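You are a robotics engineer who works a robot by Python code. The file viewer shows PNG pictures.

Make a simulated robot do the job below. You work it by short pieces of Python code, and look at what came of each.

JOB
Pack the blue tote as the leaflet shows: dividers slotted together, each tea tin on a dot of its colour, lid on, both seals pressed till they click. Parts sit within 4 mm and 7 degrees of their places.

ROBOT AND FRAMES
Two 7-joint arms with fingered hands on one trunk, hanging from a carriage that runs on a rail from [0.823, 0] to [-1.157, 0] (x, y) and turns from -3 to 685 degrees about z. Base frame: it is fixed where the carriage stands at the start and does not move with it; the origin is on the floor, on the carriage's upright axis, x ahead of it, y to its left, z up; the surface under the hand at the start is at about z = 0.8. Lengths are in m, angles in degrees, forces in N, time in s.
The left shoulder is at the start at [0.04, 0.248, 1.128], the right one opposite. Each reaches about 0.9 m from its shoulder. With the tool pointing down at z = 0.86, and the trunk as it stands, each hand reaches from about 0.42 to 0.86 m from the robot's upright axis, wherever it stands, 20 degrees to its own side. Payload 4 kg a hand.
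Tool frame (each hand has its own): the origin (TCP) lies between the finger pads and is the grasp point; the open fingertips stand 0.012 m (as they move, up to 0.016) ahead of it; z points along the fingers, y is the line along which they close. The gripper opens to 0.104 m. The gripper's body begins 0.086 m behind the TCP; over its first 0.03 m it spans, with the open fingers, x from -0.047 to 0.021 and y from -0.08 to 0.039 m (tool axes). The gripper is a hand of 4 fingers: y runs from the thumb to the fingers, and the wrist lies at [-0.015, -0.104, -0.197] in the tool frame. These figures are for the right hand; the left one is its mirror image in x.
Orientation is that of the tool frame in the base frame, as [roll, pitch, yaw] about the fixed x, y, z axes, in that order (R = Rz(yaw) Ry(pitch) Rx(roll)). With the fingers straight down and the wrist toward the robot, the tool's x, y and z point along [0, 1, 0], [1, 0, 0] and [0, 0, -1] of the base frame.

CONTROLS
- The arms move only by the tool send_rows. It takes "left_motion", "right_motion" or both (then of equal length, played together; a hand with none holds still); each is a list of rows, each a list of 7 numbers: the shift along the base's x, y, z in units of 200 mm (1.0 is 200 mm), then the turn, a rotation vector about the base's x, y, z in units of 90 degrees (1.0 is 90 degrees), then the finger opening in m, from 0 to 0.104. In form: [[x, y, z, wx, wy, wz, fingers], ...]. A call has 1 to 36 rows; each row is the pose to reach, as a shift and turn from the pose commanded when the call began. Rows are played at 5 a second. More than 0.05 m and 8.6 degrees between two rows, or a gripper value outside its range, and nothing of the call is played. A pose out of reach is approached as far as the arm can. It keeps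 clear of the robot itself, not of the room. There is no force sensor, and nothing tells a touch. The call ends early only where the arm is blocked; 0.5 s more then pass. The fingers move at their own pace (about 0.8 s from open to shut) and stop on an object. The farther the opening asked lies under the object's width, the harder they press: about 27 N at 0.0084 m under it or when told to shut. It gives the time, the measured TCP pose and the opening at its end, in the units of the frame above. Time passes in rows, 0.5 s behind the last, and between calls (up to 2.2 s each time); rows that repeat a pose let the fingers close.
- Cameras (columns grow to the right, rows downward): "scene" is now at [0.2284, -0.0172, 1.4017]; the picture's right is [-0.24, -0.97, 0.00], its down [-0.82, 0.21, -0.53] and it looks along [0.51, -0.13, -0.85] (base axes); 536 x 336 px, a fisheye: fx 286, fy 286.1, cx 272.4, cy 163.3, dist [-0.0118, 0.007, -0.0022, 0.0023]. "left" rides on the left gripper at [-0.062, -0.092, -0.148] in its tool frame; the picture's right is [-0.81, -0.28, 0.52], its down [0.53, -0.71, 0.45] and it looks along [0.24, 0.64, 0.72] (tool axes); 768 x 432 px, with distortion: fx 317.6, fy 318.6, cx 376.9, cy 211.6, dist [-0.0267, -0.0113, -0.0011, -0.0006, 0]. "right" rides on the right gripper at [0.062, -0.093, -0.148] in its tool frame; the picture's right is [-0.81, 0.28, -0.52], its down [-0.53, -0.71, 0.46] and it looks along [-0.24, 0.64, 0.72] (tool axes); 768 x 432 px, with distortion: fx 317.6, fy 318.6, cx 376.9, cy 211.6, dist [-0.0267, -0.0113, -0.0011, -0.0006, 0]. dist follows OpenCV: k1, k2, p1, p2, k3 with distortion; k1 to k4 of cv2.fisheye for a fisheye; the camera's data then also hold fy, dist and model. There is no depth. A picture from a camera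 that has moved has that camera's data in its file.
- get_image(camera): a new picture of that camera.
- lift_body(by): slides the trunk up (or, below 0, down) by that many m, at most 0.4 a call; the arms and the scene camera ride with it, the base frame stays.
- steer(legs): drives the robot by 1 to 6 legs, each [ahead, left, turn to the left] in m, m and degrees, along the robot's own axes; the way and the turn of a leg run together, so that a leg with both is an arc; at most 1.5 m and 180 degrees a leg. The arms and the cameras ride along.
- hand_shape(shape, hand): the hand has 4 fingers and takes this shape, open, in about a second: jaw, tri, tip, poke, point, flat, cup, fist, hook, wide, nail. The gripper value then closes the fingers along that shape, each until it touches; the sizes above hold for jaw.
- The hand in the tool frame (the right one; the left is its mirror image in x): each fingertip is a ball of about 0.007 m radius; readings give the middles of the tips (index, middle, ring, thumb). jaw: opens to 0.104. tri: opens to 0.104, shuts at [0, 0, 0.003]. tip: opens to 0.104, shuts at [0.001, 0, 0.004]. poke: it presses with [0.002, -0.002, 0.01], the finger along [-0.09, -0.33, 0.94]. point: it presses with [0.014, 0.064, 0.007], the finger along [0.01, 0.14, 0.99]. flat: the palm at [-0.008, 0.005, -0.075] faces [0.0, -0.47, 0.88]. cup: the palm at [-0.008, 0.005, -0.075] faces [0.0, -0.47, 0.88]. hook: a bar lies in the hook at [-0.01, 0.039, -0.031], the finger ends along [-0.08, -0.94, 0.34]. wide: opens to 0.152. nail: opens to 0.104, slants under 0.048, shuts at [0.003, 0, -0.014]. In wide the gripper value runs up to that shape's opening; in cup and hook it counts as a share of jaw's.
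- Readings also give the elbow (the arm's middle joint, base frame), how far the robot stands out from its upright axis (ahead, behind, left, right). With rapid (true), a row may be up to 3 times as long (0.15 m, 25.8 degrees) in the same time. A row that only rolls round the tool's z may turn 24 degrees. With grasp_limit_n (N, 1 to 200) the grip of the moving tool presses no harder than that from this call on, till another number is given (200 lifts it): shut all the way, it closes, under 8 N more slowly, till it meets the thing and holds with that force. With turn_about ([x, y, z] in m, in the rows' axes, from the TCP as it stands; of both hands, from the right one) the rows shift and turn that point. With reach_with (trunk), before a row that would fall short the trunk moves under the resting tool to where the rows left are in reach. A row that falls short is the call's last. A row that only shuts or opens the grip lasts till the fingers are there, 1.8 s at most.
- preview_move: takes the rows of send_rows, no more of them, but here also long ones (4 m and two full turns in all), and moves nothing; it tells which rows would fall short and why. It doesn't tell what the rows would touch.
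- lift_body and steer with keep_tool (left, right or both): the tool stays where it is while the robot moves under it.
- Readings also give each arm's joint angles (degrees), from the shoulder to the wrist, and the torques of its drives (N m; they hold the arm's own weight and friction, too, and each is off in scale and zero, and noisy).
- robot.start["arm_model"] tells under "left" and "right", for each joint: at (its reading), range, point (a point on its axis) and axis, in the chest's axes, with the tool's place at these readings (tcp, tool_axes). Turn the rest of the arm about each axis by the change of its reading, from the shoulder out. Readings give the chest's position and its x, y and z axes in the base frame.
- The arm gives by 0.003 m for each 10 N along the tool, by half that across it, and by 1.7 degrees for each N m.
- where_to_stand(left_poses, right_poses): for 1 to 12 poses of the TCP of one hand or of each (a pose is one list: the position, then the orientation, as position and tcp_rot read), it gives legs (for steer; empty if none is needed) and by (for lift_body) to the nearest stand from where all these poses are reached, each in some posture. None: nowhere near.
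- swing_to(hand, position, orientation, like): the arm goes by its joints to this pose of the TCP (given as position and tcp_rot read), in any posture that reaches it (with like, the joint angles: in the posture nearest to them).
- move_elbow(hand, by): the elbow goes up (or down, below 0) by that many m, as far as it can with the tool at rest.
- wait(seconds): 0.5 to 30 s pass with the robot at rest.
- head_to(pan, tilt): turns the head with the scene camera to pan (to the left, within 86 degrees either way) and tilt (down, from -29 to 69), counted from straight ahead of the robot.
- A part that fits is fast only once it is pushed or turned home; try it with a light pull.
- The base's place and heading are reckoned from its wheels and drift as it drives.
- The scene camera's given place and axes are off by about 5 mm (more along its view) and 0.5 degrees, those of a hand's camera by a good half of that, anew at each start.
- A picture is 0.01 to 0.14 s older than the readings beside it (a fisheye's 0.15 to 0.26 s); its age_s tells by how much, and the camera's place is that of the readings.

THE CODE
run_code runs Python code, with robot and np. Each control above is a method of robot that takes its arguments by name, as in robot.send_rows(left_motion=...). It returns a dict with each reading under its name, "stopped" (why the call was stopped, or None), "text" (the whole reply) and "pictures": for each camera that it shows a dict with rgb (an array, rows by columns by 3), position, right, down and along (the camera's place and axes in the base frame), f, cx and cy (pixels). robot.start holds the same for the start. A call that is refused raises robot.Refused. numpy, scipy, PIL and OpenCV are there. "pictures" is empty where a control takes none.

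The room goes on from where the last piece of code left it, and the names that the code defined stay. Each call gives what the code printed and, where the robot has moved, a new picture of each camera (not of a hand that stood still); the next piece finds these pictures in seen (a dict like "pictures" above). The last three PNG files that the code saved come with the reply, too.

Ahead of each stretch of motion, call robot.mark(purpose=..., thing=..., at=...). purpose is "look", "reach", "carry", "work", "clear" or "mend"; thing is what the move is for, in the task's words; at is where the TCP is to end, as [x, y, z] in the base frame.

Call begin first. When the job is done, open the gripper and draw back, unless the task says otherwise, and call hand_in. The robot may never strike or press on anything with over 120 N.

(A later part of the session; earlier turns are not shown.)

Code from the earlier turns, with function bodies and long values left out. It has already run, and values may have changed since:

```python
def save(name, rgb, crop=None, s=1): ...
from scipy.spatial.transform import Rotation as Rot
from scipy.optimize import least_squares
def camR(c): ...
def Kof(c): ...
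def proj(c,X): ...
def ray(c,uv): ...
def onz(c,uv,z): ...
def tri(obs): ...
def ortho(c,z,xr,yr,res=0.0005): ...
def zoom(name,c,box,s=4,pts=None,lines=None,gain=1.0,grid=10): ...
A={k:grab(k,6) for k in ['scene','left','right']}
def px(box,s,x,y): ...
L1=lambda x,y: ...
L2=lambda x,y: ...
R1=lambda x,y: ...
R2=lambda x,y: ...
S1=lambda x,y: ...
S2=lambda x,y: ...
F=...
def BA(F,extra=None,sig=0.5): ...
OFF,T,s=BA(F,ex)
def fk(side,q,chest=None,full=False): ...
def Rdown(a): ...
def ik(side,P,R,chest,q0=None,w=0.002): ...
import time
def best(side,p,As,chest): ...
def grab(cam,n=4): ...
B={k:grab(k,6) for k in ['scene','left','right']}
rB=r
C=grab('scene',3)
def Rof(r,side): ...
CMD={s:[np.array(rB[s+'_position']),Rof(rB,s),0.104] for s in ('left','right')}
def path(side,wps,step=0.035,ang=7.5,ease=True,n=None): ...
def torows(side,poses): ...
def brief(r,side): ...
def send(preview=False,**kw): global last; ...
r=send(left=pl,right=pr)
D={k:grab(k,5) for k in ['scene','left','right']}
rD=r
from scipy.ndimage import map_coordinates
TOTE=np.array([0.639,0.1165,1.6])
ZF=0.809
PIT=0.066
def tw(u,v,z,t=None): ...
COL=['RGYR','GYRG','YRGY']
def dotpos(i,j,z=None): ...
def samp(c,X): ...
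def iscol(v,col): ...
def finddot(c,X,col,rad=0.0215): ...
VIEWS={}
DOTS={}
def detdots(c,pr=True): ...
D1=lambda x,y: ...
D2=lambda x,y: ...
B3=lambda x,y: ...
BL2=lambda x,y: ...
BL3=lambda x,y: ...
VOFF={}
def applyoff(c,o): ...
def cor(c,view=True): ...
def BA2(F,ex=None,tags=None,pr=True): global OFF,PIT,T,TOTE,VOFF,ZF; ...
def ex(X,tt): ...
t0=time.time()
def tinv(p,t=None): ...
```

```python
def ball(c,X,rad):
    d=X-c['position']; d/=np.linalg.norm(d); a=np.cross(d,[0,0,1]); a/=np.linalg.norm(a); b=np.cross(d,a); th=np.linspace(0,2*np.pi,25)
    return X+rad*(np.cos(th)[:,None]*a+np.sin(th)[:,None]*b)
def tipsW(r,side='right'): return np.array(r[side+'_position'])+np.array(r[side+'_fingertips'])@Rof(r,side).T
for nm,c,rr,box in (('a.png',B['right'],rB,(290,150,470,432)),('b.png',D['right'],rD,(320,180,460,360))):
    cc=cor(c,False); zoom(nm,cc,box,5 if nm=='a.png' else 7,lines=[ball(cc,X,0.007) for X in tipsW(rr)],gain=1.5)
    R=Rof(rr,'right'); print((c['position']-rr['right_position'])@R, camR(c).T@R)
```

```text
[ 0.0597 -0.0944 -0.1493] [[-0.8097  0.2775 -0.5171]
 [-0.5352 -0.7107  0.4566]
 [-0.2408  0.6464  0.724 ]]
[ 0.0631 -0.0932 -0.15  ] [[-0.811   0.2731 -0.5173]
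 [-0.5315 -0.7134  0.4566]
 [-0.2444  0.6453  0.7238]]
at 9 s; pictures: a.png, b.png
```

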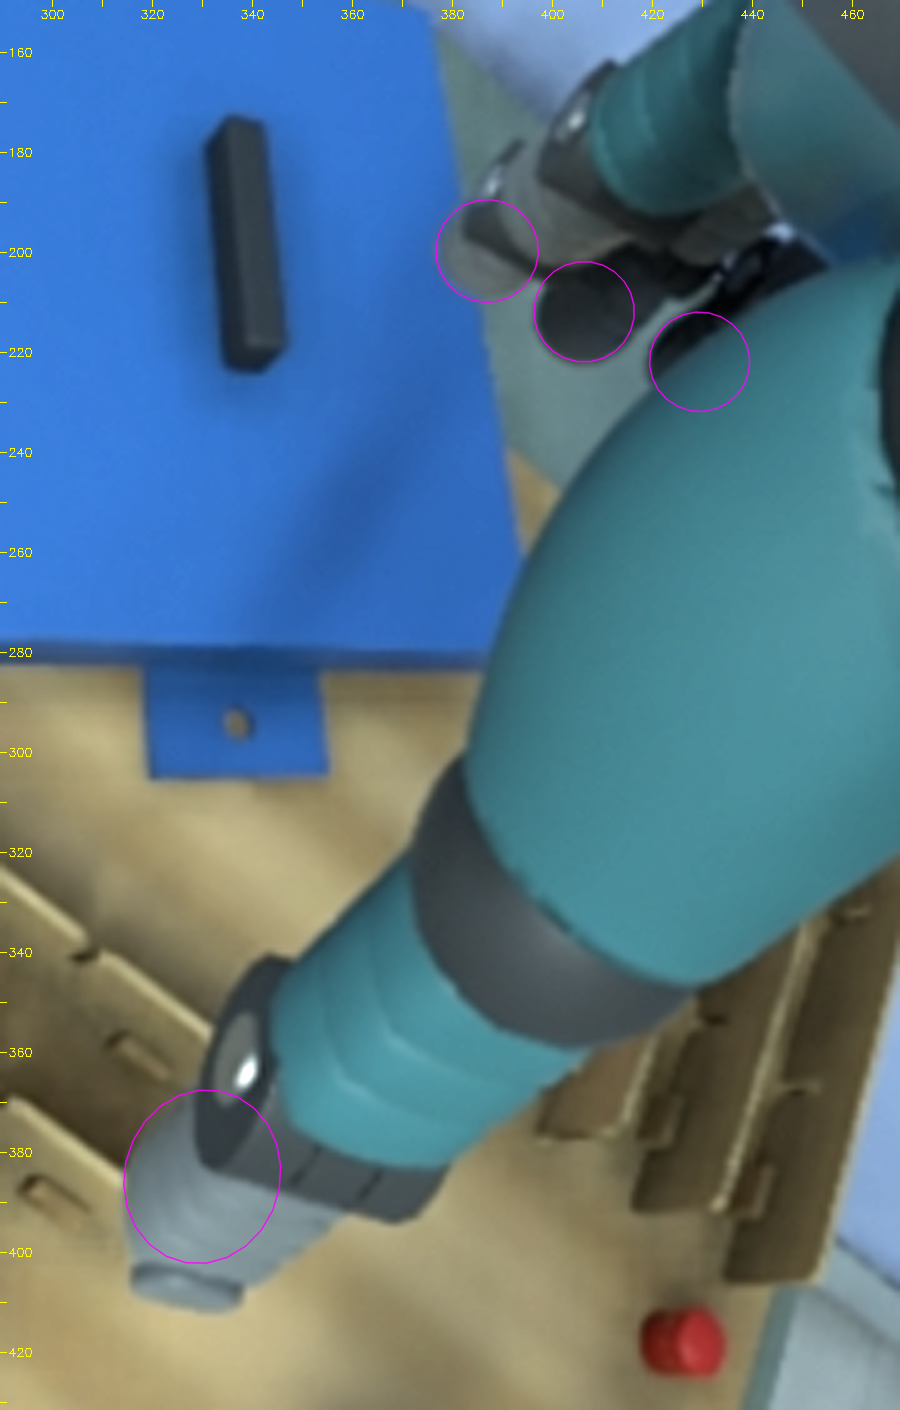

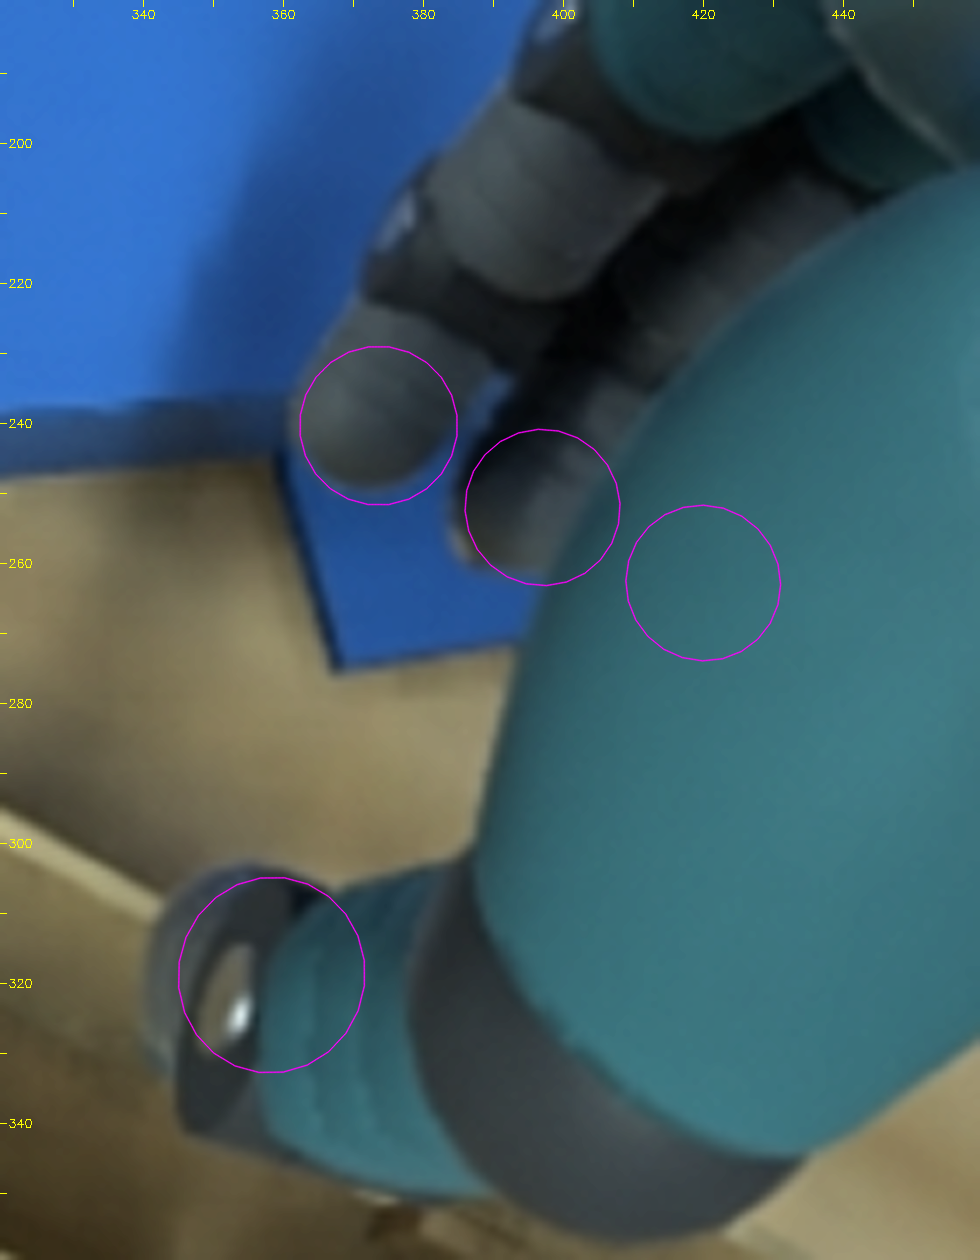

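```python
MR={'right':np.array([[-0.8104,0.2753,-0.5172],[-0.5334,-0.7120,0.4566],[-0.2426,0.6459,0.7239]]).T}
u_,_,vt_=np.linalg.svd(MR['right']); MR['right']=u_@vt_; MP={'right':np.array([0.0615,-0.0933,-0.149])}
def toolof(c):
    R=camR(c)@MR['right'].T; return c['position']-R@MP['right'],R
def camat(p,R,like):
    d=dict(like); d['position']=p+R@MP['right']; d['right'],d['down'],d['along']=(R@MR['right']).T; d['tag']=None; return d
TC=camat(np.zeros(3),np.eye(3),D['right'])
TIPOBS=[([0.0058,0.0583,0.0032],px((290,150),5,487,247)),([-0.011,0.059,0.0038],px((290,150),5,584,308)),
        ([0.0062,0.0249,0.0042],px((320,180),7,370,409)),([-0.0108,0.0257,0.0035],px((320,180),7,527,492))]
print([np.round(proj(cor(TC),X)[0]-uv,1) for X,uv in TIPOBS])
import inspect
_ex0=ex
def BA2(F,ex=None,tags=None,pr=True):
    global OFF,VOFF,T,TOTE,ZF,PIT
    keys=list(F); X0=np.array([T[k] if k in T else tri([(cor(c),uv) for c,uv in F[k]])[0] for k in keys]).reshape(-1,3); names=['scene','left','right']
    tags=list(VIEWS) if tags is None else tags
    pri={'scene':np.r_[.005,.005,.008,[np.radians(.5)]*3],'left':np.r_[.003,.003,.004,[np.radians(.3)]*3],'right':np.r_[.003,.003,.004,[np.radians(.3)]*3]}
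    ob={t:([],[],[]) for t in tags}
    for n,k in enumerate(keys):
        for c,uv in F[k]:
            if c['tag'] in ob: ob[c['tag']][0].append(12+n); ob[c['tag']][1].append(uv); ob[c['tag']][2].append(0.5)
    for (t,i,j),(uv,n) in DOTS.items():
        if t in ob: ob[t][0].append(i*4+j); ob[t][1].append(uv); ob[t][2].append(0.12 if n>50 else 0.25)
    tags=[t for t in tags if ob[t][0]]; nv=len(tags)
    g=np.array([[(i-1),(1.5-j)] for i in range(3) for j in range(4)])
    def vs(t): return np.r_[[.0012]*3,[np.radians(.12)]*3] if t[0] in 'AC' and len(t)==2 else np.r_[[.0005]*3,[np.radians(.08)]*3]
    TX=np.array([a for a,b in TIPOBS]); TU=np.array([b for a,b in TIPOBS])
    def res(p):
        off={n:p[6*i:6*i+6] for i,n in enumerate(names)}; tt=p[18:23]; V=p[23:23+6*nv].reshape(-1,6); X=p[23+6*nv:].reshape(-1,3)
        a=tt[2]; Dd=np.c_[tt[:2]+tt[4]*g@np.array([[np.cos(a),np.sin(a)],[-np.sin(a),np.cos(a)]]),np.full(12,tt[3])]
        XX=np.vstack([Dd,X]); r=[]
        for t,v in zip(tags,V):
            c=VIEWS[t]; idx,uv,sg=ob[t]
            r.append(((proj(applyoff(c,off[c['name']]+v),XX[idx])-uv)/np.array(sg)[:,None]).ravel()); r.append(v/vs(t))
        for n in names: r.append(off[n]/pri[n])
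        r.append(((proj(applyoff(TC,off['right']),TX)-TU)/1.5).ravel()); r.append([(tt[4]-0.066)/0.0001])
        if ex: r.append(np.array(ex(dict(zip(keys,X)),tt)))
        return np.concatenate(r)
    p0=np.r_[np.concatenate([OFF[n] for n in names]),TOTE[:2],np.radians(TOTE[2]),ZF,PIT,np.concatenate([VOFF.get(t,np.zeros(6)) for t in tags]),X0.ravel()]
    s=least_squares(res,p0,loss='soft_l1',f_scale=2,x_scale=0.003,max_nfev=25); p=s.x
    OFF={n:p[6*i:6*i+6] for i,n in enumerate(names)}; TOTE=np.r_[p[18:20],np.degrees(p[20])]; ZF=p[21]; PIT=p[22]
    VOFF.update({t:p[23+6*i:29+6*i] for i,t in enumerate(tags)}); T.update(dict(zip(keys,p[23+6*nv:].reshape(-1,3))))
    sd=np.sqrt(np.diag(np.linalg.pinv(s.jac.T@s.jac)))
    if pr:
        for i,k in enumerate(names): print(k,np.round(OFF[k][:3]*1000,1),np.round(np.degrees(OFF[k][3:]),2),'sd',np.round(sd[6*i:6*i+3]*1000,1))
        print('TOTE',TOTE,ZF,PIT,'sd',sd[18:23],'cost',s.cost)
        for t in tags: print(t,np.round(VOFF[t][:3]*1000,1),np.round(np.degrees(VOFF[t][3:]),2),end='; ')
        print()
BA2(F,ex)
for k in ['far L top','far slot1','far slot2','far slot3','far R top','near slot2','tote NR top','tote NR bot','ytin']: print(k,T[k])
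p,R=toolof(D['right']); print('tool by camera',p,np.degrees(Rot.from_matrix(R@Rdown(0).T).as_rotvec()),'cmd',CMD['right'][0])
p,R=toolof(B['right']); print('tool by camera B',p-rB['right_position'],np.degrees(Rot.from_matrix(R@Rof(rB,'right').T).as_rotvec()))
```

```text
[array([1.4, 1.7]), array([1.1, 2.3]), array([0.8, 0.7]), array([1.3, 1.3])]
scene [ 3.3  3.  -4. ] [-0.6  -0.09  0.12] sd [1.5 1.7 1.7]
left [-1.2 -2.1  3.8] [0.09 0.12 0.18] sd [1.2 1.  1.6]
right [ 1.  -1.2  5.6] [-0.19  0.01 -0.11] sd [0.7 0.7 1.8]
TOTE [0.6426 0.1185 1.6726] 0.8051479031563332 0.06603991995822123 sd [0.001  0.0008 0.0018 0.0017 0.0001] cost 60.44288435076939
As [ 0.5  0.5 -0.2] [-0.02 -0.02  0.05]; Al [-0.4 -0.4  0.6] [-0.07 -0.02 -0.06]; Ar [-0.1  0.4  0.2] [-0.03 -0.1  -0.02]; Bs [ 0.1 -0.   0.1] [-0.    0.02 -0.02]; Bl [0.2 0.3 0.1] [-0.05  0.03  0.03]; Br [-0.1 -0.3 -0.1] [0.02 0.01 0.04]; Ds [-0.   0.  -0.1] [-0.02 -0.02 -0.02]; Dl [-0.1 -0.3 -0.1] [ 0.09 -0.01  0.01]; Dr [0.1 0.1 0.2] [-0.01  0.02 -0.04]; Cs [-0.4 -0.2 -0.1] [0.02 0.   0.05]; 
far L top [ 0.6473 -0.1881  0.8503]
far slot1 [ 0.6477 -0.2507  0.8502]
far slot2 [ 0.6473 -0.3166  0.8503]
far slot3 [ 0.6476 -0.3825  0.8505]
far R top [ 0.647  -0.4469  0.8503]
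near slot2 [ 0.6074 -0.3166  0.8501]
tote NR top [ 0.5442 -0.018   0.8497]
tote NR bot [ 0.5435 -0.0199  0.8008]
ytin [ 0.6172 -0.1267  0.8688]
tool by camera [ 0.6396 -0.334   0.9303] [ 0.1932 -0.1045  0.0451] cmd [ 0.641 -0.333  0.93 ]
tool by camera B [-0.0007 -0.0017  0.0003] [0.0061 0.0116 0.1489]
at 9 s; pictures: none, as the robot has not moved
```

```python
def sync(c,w=1.0):
    p,R=toolof(c); d=p-CMD['right'][0]; rv=Rot.from_matrix(R@CMD['right'][1].T).as_rotvec()
    print('cam-tool minus cmd mm',np.round(d*1000,1),'deg',np.round(np.degrees(rv),2))
    CMD['right'][0]=CMD['right'][0]+w*d; CMD['right'][1]=Rot.from_rotvec(rv*w).as_matrix()@CMD['right'][1]
sync(D['right'])
robot.mark(purpose='reach',thing='long divider',at=[0.6473,-0.334,0.838])
r=send(right=path('right',[([0.6473,-0.334,0.875],Rdown(0),0.022),([0.6473,-0.334,0.838],Rdown(0),0.022,0.02)]))
E=grab('right',3); E['tag']='E1'; sync(E,0); print(r['right_fingertips'])
def divlines(ctr,yaw,L=0.260,H=0.04,slots=(-0.066,0,0.066),up=True,pitch=0,roll=0,th=0.003):
    """ctr = middle of the top edge; yaw = heading of the long axis"""
    R=Rot.from_euler('xyz',[roll,pitch,yaw],degrees=True).as_matrix(); out=[]
    for s in (-1,1): out.append([[-L/2,s*th/2,0],[L/2,s*th/2,0]])
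    out.append([[-L/2,th/2,0],[-L/2,th/2,-H],[L/2,th/2,-H],[L/2,th/2,0]])
    for s in slots:
        z0,z1=(0,-H/2) if up else (-H,-H/2)
        out.append([[s-.002,th/2,z0],[s-.002,th/2,z1],[s+.002,th/2,z1],[s+.002,th/2,z0]])
    return [np.array(o)@R.T+ctr for o in out]
zoom('a.png',cor(E),(40,90,560,400),3,lines=divlines(np.array([.6473,-.3166,.8503]),90),gain=1.5)
```

```text
cam-tool minus cmd mm [-1.4 -1.   0.3] deg [ 0.19 -0.1   0.05]
t=10.4 n=5 right p=[ 0.6499 -0.3332  0.8359] dp(mm)=[ 2.6  0.8 -2.1] drot=[-0.3  0.2  0.2] gap=0.0204 q=[1.7, 96.8, -21.1, 123.7, 50.6, -47.0, 61.5] elbow=[0.284, -0.5519, 1.1544]
cam-tool minus cmd mm [ 2.1 -1.7 -1.7] deg [-0.34  0.16 -0.  ]
[[0.0064, 0.0168, 0.0038], [-0.0116, 0.0182, 0.0045], [-0.0266, 0.0196, 0.0], [-0.0003, -0.016, 0.0032]]
at 10 s; pictures: scene, right, left, a.png
```

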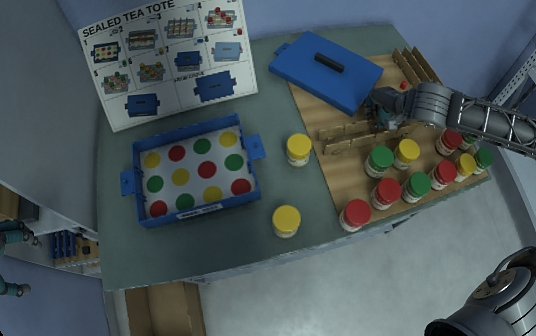

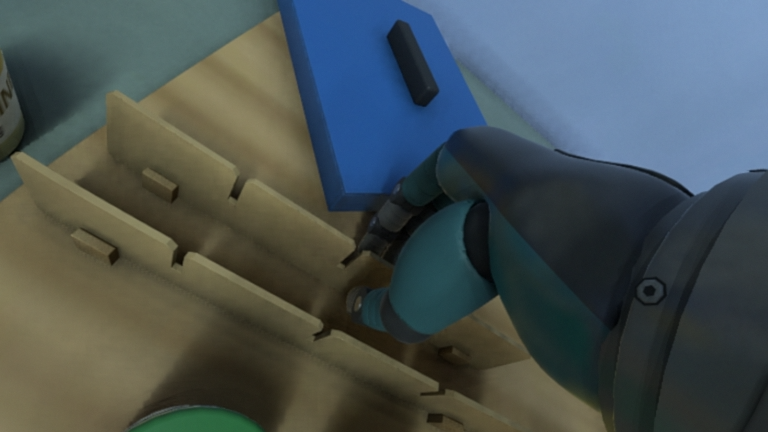

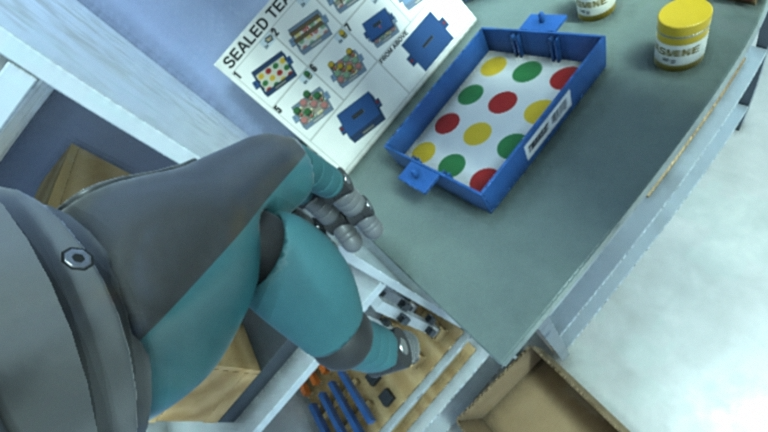

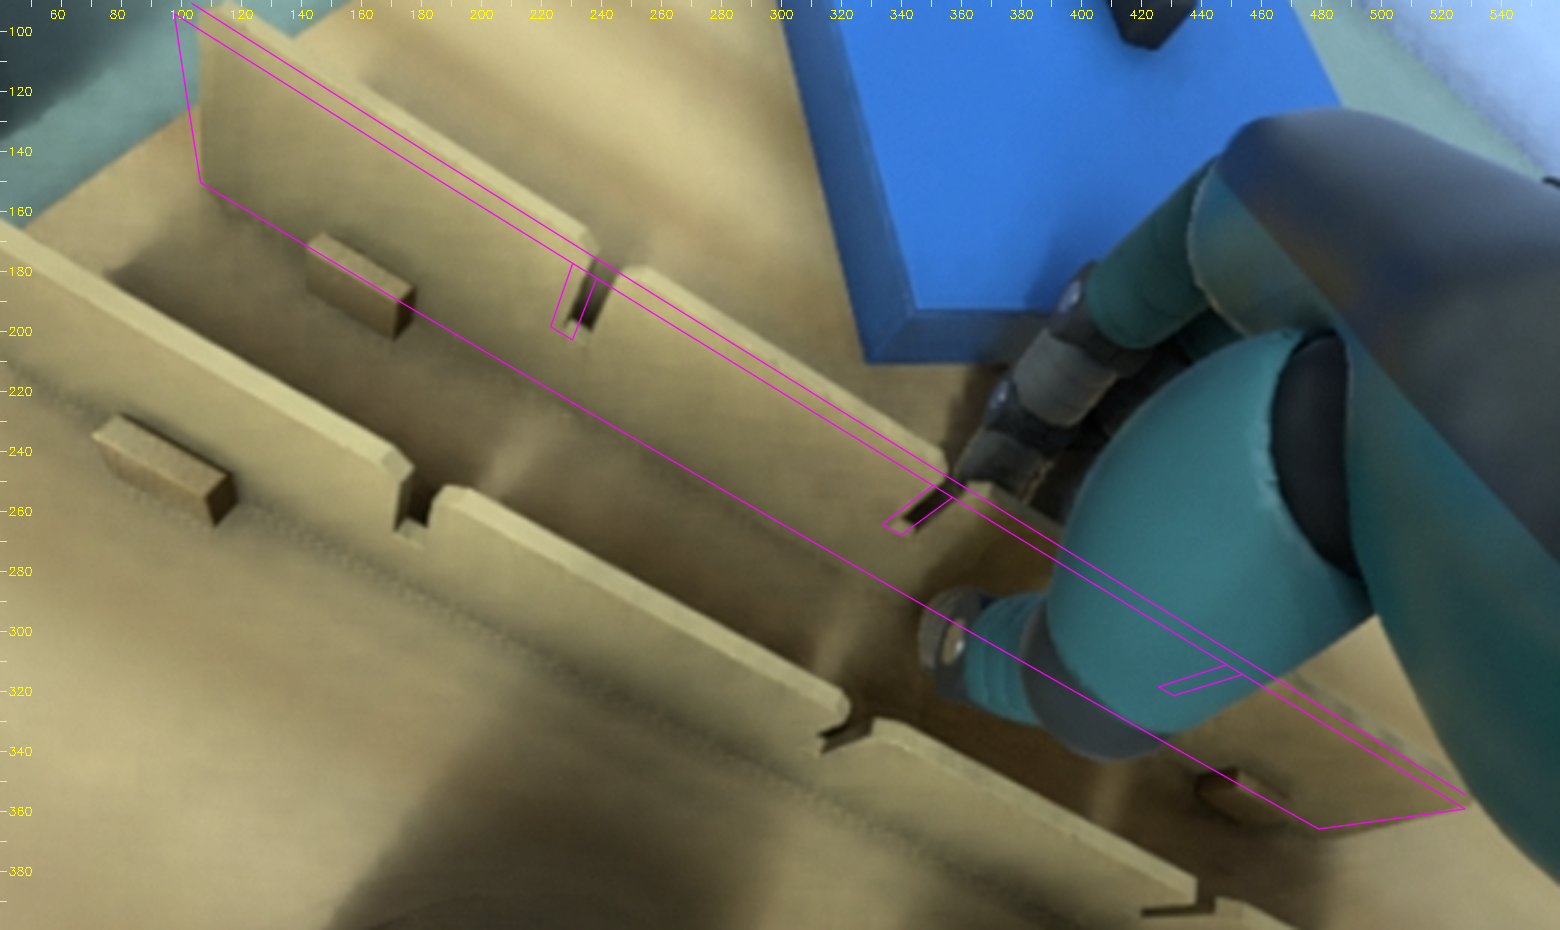

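```python
E['cmd']=(CMD['right'][0].copy(),CMD['right'][1].copy())
Ec=camat(*E['cmd'],E)
zoom('a.png',cor(Ec),(0,70,280,290),5,lines=divlines(np.array([.6473,-.3166,.8503]),90)+divlines(np.array([.6073,-.3166,.8503]),90),gain=1.6)
zoom('b.png',cor(Ec),(280,180,560,432),5,lines=divlines(np.array([.6473,-.3166,.8503]),90)+divlines(np.array([.6073,-.3166,.8503]),90),gain=1.8)
ch=(np.array(r['chest position']),9.87)
for rr in (rB,rD,r):
    ax=np.array(rr['chest axes']).T; p,R=fk('right',rr['right_joint angles']); print(ax@p+rr['chest position'],np.round(Rot.from_matrix(ax@R).as_euler('xyz',degrees=True),2),rr['right_position'],rr['right_tcp_rot'],rr['chest position'])
```

```text
[ 0.6088 -0.3348  1.1132] [179.97  -0.05  99.88] [0.6088, -0.3332, 1.1138] [-179.9, 0.0, 99.8] [0.1192, -0.0004, 1.1275]
[ 0.6397 -0.3344  0.9299] [179.85  -0.18  90.18] [0.6397, -0.3353, 0.9292] [179.9, -0.2, 90.2] [0.1189, 0.0002, 1.1271]
[ 0.6493 -0.3343  0.8358] [-179.84    0.3    90.14] [0.6499, -0.3332, 0.8359] [-179.8, 0.3, 90.2] [0.1189, 0.0002, 1.1271]
at 10 s; pictures: a.png, b.png
```

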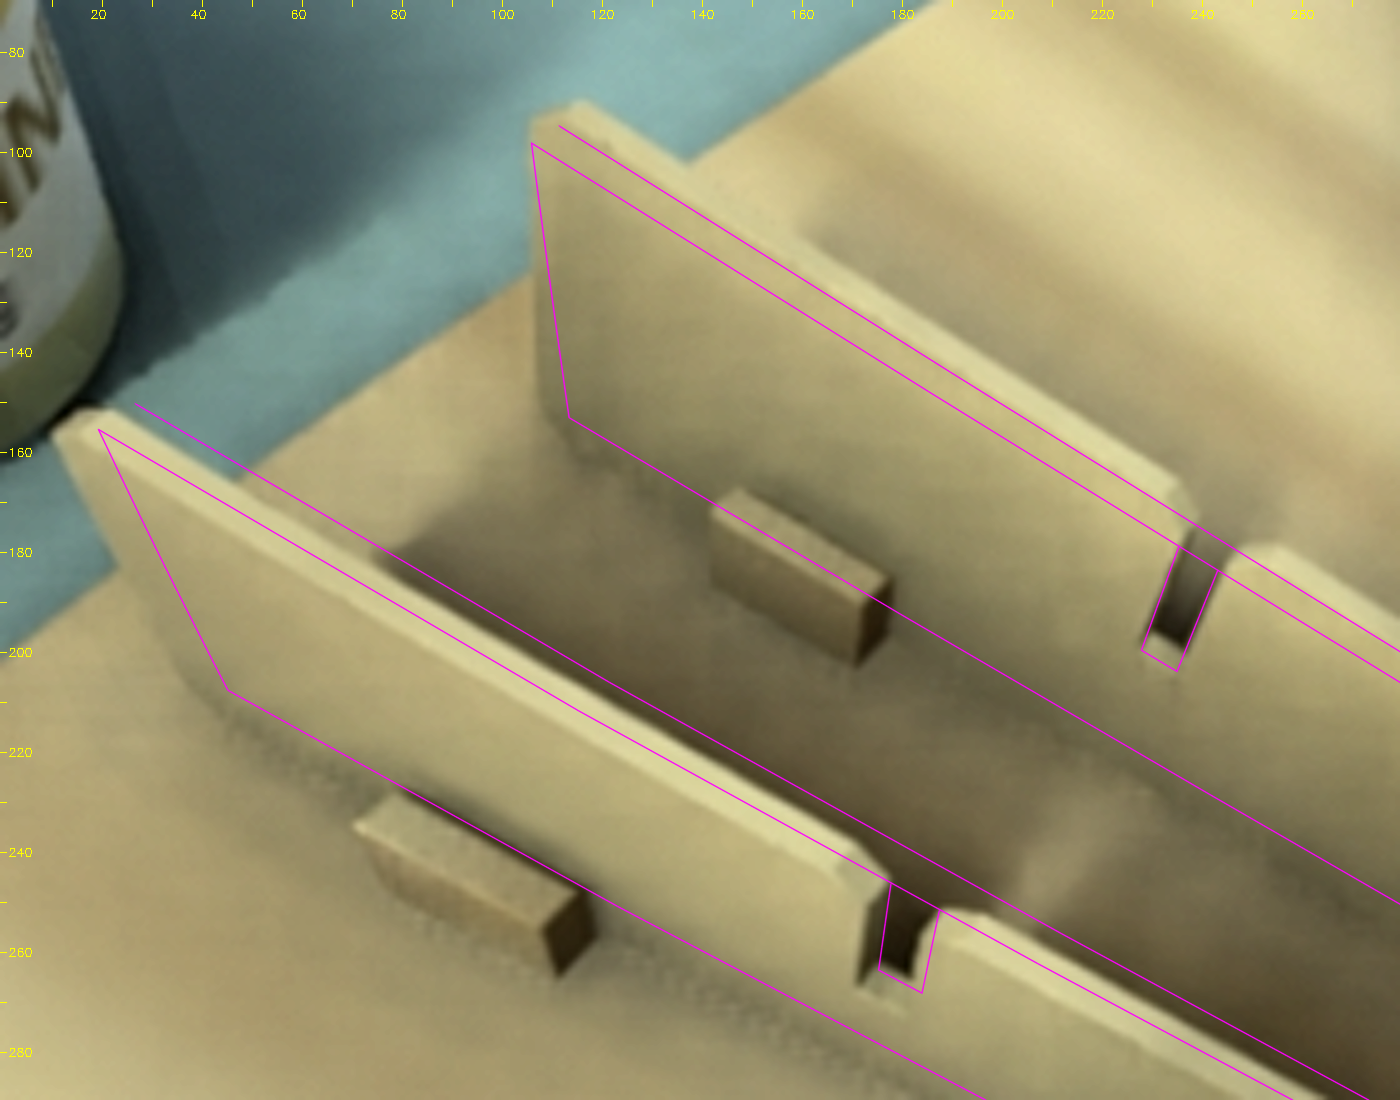

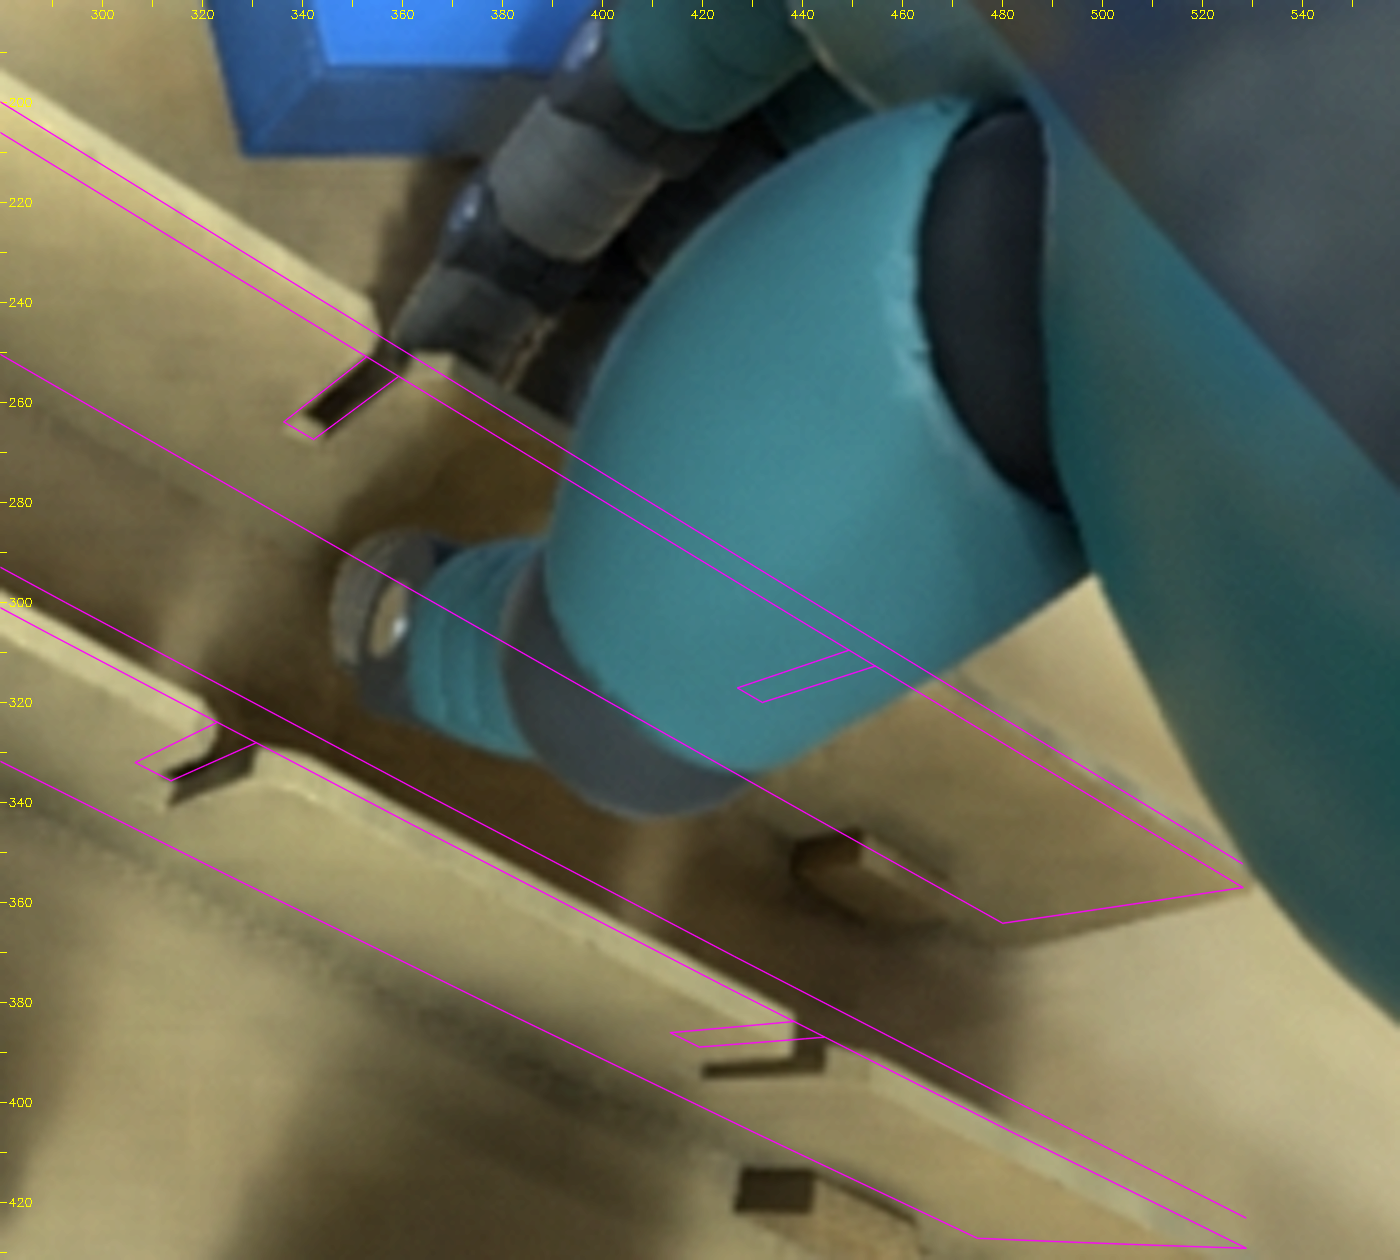

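```python
Ea=lambda x,y:(E,px((0,70),5,x,y)); Eb=lambda x,y:(E,px((280,180),5,x,y))
VIEWS['E1']=E
F['lid NR top']+=[Eb(325,66)]; F['lid NR bot']+=[Eb(247,156)]
F['foot n1a']=[D1(370,793),Ea(353,827),B3(166,490)]; F['foot n1b']=[D1(540,908),Ea(558,977),B3(248,555)]
F['foot f1a']=[D1(668,462),Ea(712,508),B3(354,318)]; F['foot f1b']=[D1(810,583),Ea(858,667),B3(426,384)]
F['foot n2']=[D2(760,950),Eb(735,1210)]
for k in ['lid NR top','lid NR bot']:
    print(k,F[k][-1][1],proj(cor(E),T[k]),proj(cor(Ec),T[k]))
BA2(F,ex)
cE=cor(E)
for k,o in {'far L top':Ea(580,113),'far slot1':Ea(1222,523),'far slot2':Eb(400,338),'far R top':Eb(1245,880),'near L top':Ea(95,422),'near slot1':Ea(906,888),'near slot2':Eb(245,733),'near slot3':Eb(820,1042)}.items():
    print(k,np.round((onz(cE,o[1],T[k][2])[0]-T[k])*1000,1))
for k in F:
    if 'foot' in k: print(k,T[k],[np.round(proj(cor(c),T[k])[0]-uv,1) for c,uv in F[k]])
```

```text
lid NR top [344.6 192.8] [[341.6453 190.5689]] [[343.6453 191.4425]]
lid NR bot [329.  210.8] [[326.7982 208.5306]] [[328.9924 209.2461]]
scene [ 3.5  3.  -4.5] [-0.6  -0.05  0.15] sd [1.5 1.7 1.7]
left [-1.1 -2.3  3.2] [0.1  0.14 0.21] sd [1.2 1.  1.5]
right [ 0.6 -1.4  4.5] [-0.24  0.1  -0.12] sd [0.7 0.6 1.7]
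TOTE [0.6423 0.118  1.6355] 0.8054757788693874 0.06604691223473713 sd [0.001  0.0008 0.0018 0.0016 0.0001] cost 70.16471372311298
As [ 0.4  0.4 -0.2] [-0.01 -0.02  0.04]; Al [-0.5 -0.3  0.5] [-0.06  0.   -0.07]; Ar [0.1 0.5 0.2] [-0.03 -0.11 -0.02]; Bs [ 0.1 -0.   0.1] [-0.    0.02 -0.02]; Bl [0.2 0.4 0. ] [-0.05  0.03  0.04]; Br [ 0.  -0.2 -0.2] [-0.01  0.01  0.05]; Ds [-0.   0.  -0.1] [-0.02 -0.01 -0.02]; Dl [-0.2 -0.4 -0. ] [ 0.1  -0.02  0.01]; Dr [0.4 0.4 0.3] [-0.03  0.07 -0.04]; Cs [-0.6 -0.2 -0. ] [ 0.02 -0.01  0.05]; E1 [-0.6 -0.5 -0. ] [ 0.05 -0.04 -0.01]; 
far L top [ 4.3 -0.2  0. ]
far slot1 [3.7 0.1 0. ]
far slot2 [3.7 0.1 0. ]
far R top [1.6 1.5 0. ]
near L top [0.2 0.5 0. ]
near slot1 [0.2 0.6 0. ]
near slot2 [ 0.5 -0.2  0. ]
near slot3 [-0.1  0.3  0. ]
foot n1a [ 0.5981 -0.2106  0.8269] [array([-0.1,  0.1]), array([-0. ,  0.1]), array([ 0.4, -0.4])]
foot n1b [ 0.599  -0.2256  0.8119] [array([ 0.1, -0.2]), array([ 0.1, -0.1]), array([-0.8,  0.9])]
foot f1a [ 0.6378 -0.2106  0.8268] [array([0.4, 0.1]), array([-0.3,  0. ]), array([ 0.1, -0.2])]
foot f1b [ 0.6412 -0.2243  0.8055] [array([-0.1, -0.4]), array([0.3, 0.1]), array([-0.9,  0.4])]
foot n2 [ 0.5994 -0.4117  0.8062] [array([-0. ,  0.1]), array([ 0., -0.])]
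at 10 s; pictures: none, as the robot has not moved
```

```python
def here(side='right'): return CMD[side][0].copy(),CMD[side][1].copy()
def grip(g,n=1,side='right',**kw):
    p,R=here(side); return send(**{side:[(p,R,g)]*n},**kw)
robot.mark(purpose='reach',thing='long divider',at=list(CMD['right'][0]))
r=grip(0.0); print(r['right_fingertips'])
E2=grab('right',3); E2['tag']='E2'; sync(E2,0)
robot.mark(purpose='carry',thing='long divider',at=[0.675,0.10,0.89])
p,R=here()
r=send(right=path('right',[(p+[0,0,0.022],R,0,0.012),(p+[0,0,0.085],R,0)])); print(r['right_fingertips'])
E3=grab('right',3); E3['tag']='E3'; sync(E3,0)
def snap(tag,n=3,cam='right'):
    c=grab(cam,n); c['tag']=tag; c['cmd']=here(); return c
```

```text
t=12.1 n=1 right p=[ 0.6499 -0.3331  0.8359] dp(mm)=[ 2.6  0.9 -2.1] drot=[-0.3  0.1  0.4] gap=0.0002 q=[1.7, 96.9, -21.1, 123.7, 50.7, -46.8, 61.2] elbow=[0.2848, -0.5503, 1.1565]
[[0.0052, 0.0047, 0.0029], [-0.0112, 0.0042, 0.0035], [-0.0274, 0.0036, 0.0002], [-0.0005, -0.0075, 0.0019]]
cam-tool minus cmd mm [ 2.3  0.4 -1.4] deg [-0.4   0.17  0.35]
t=13.5 n=5 right p=[ 0.6491 -0.3323  0.924 ] dp(mm)=[1.8 1.7 1. ] drot=[-0.2  0.  -0.1] gap=0.0002 q=[8.7, 109.2, -18.8, 126.5, 67.5, -46.4, 57.7] elbow=[0.2675, -0.5391, 1.2275]
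[[0.0058, 0.006, 0.0045], [-0.0089, 0.0033, 0.0038], [-0.0266, 0.0006, 0.0003], [0.002, -0.0068, 0.0015]]
cam-tool minus cmd mm [ 0.1 -1.4  0.9] deg [-0.32  0.12 -0.18]
at 14 s; pictures: scene, right
```

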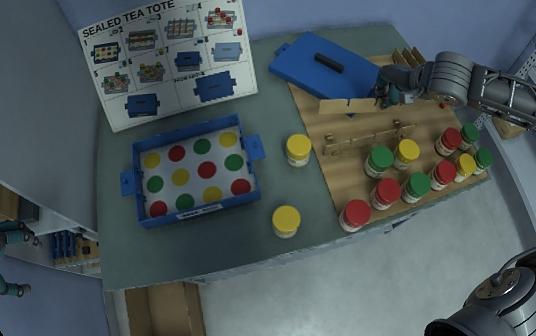

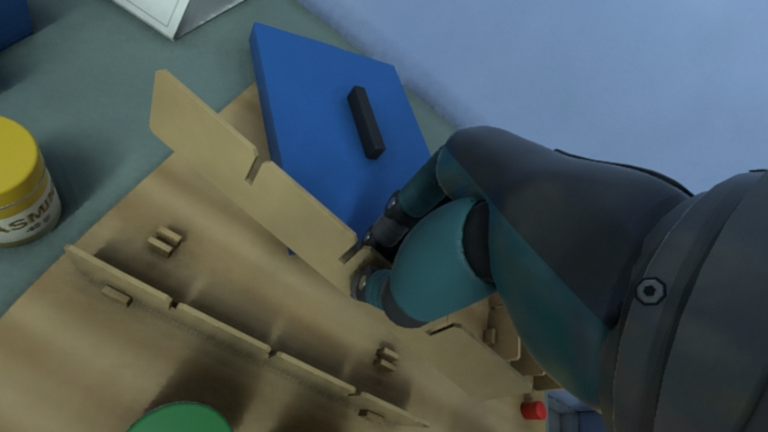

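```python
zoom('a.png',E3,(130,50,380,300),5,gain=1.5)
zoom('b.png',E3,(320,200,570,420),5,gain=1.8)
zoom('c.png',E2,(40,70,560,400),3,gain=1.6)
```

```text
at 14 s; pictures: a.png, b.png, c.png
```

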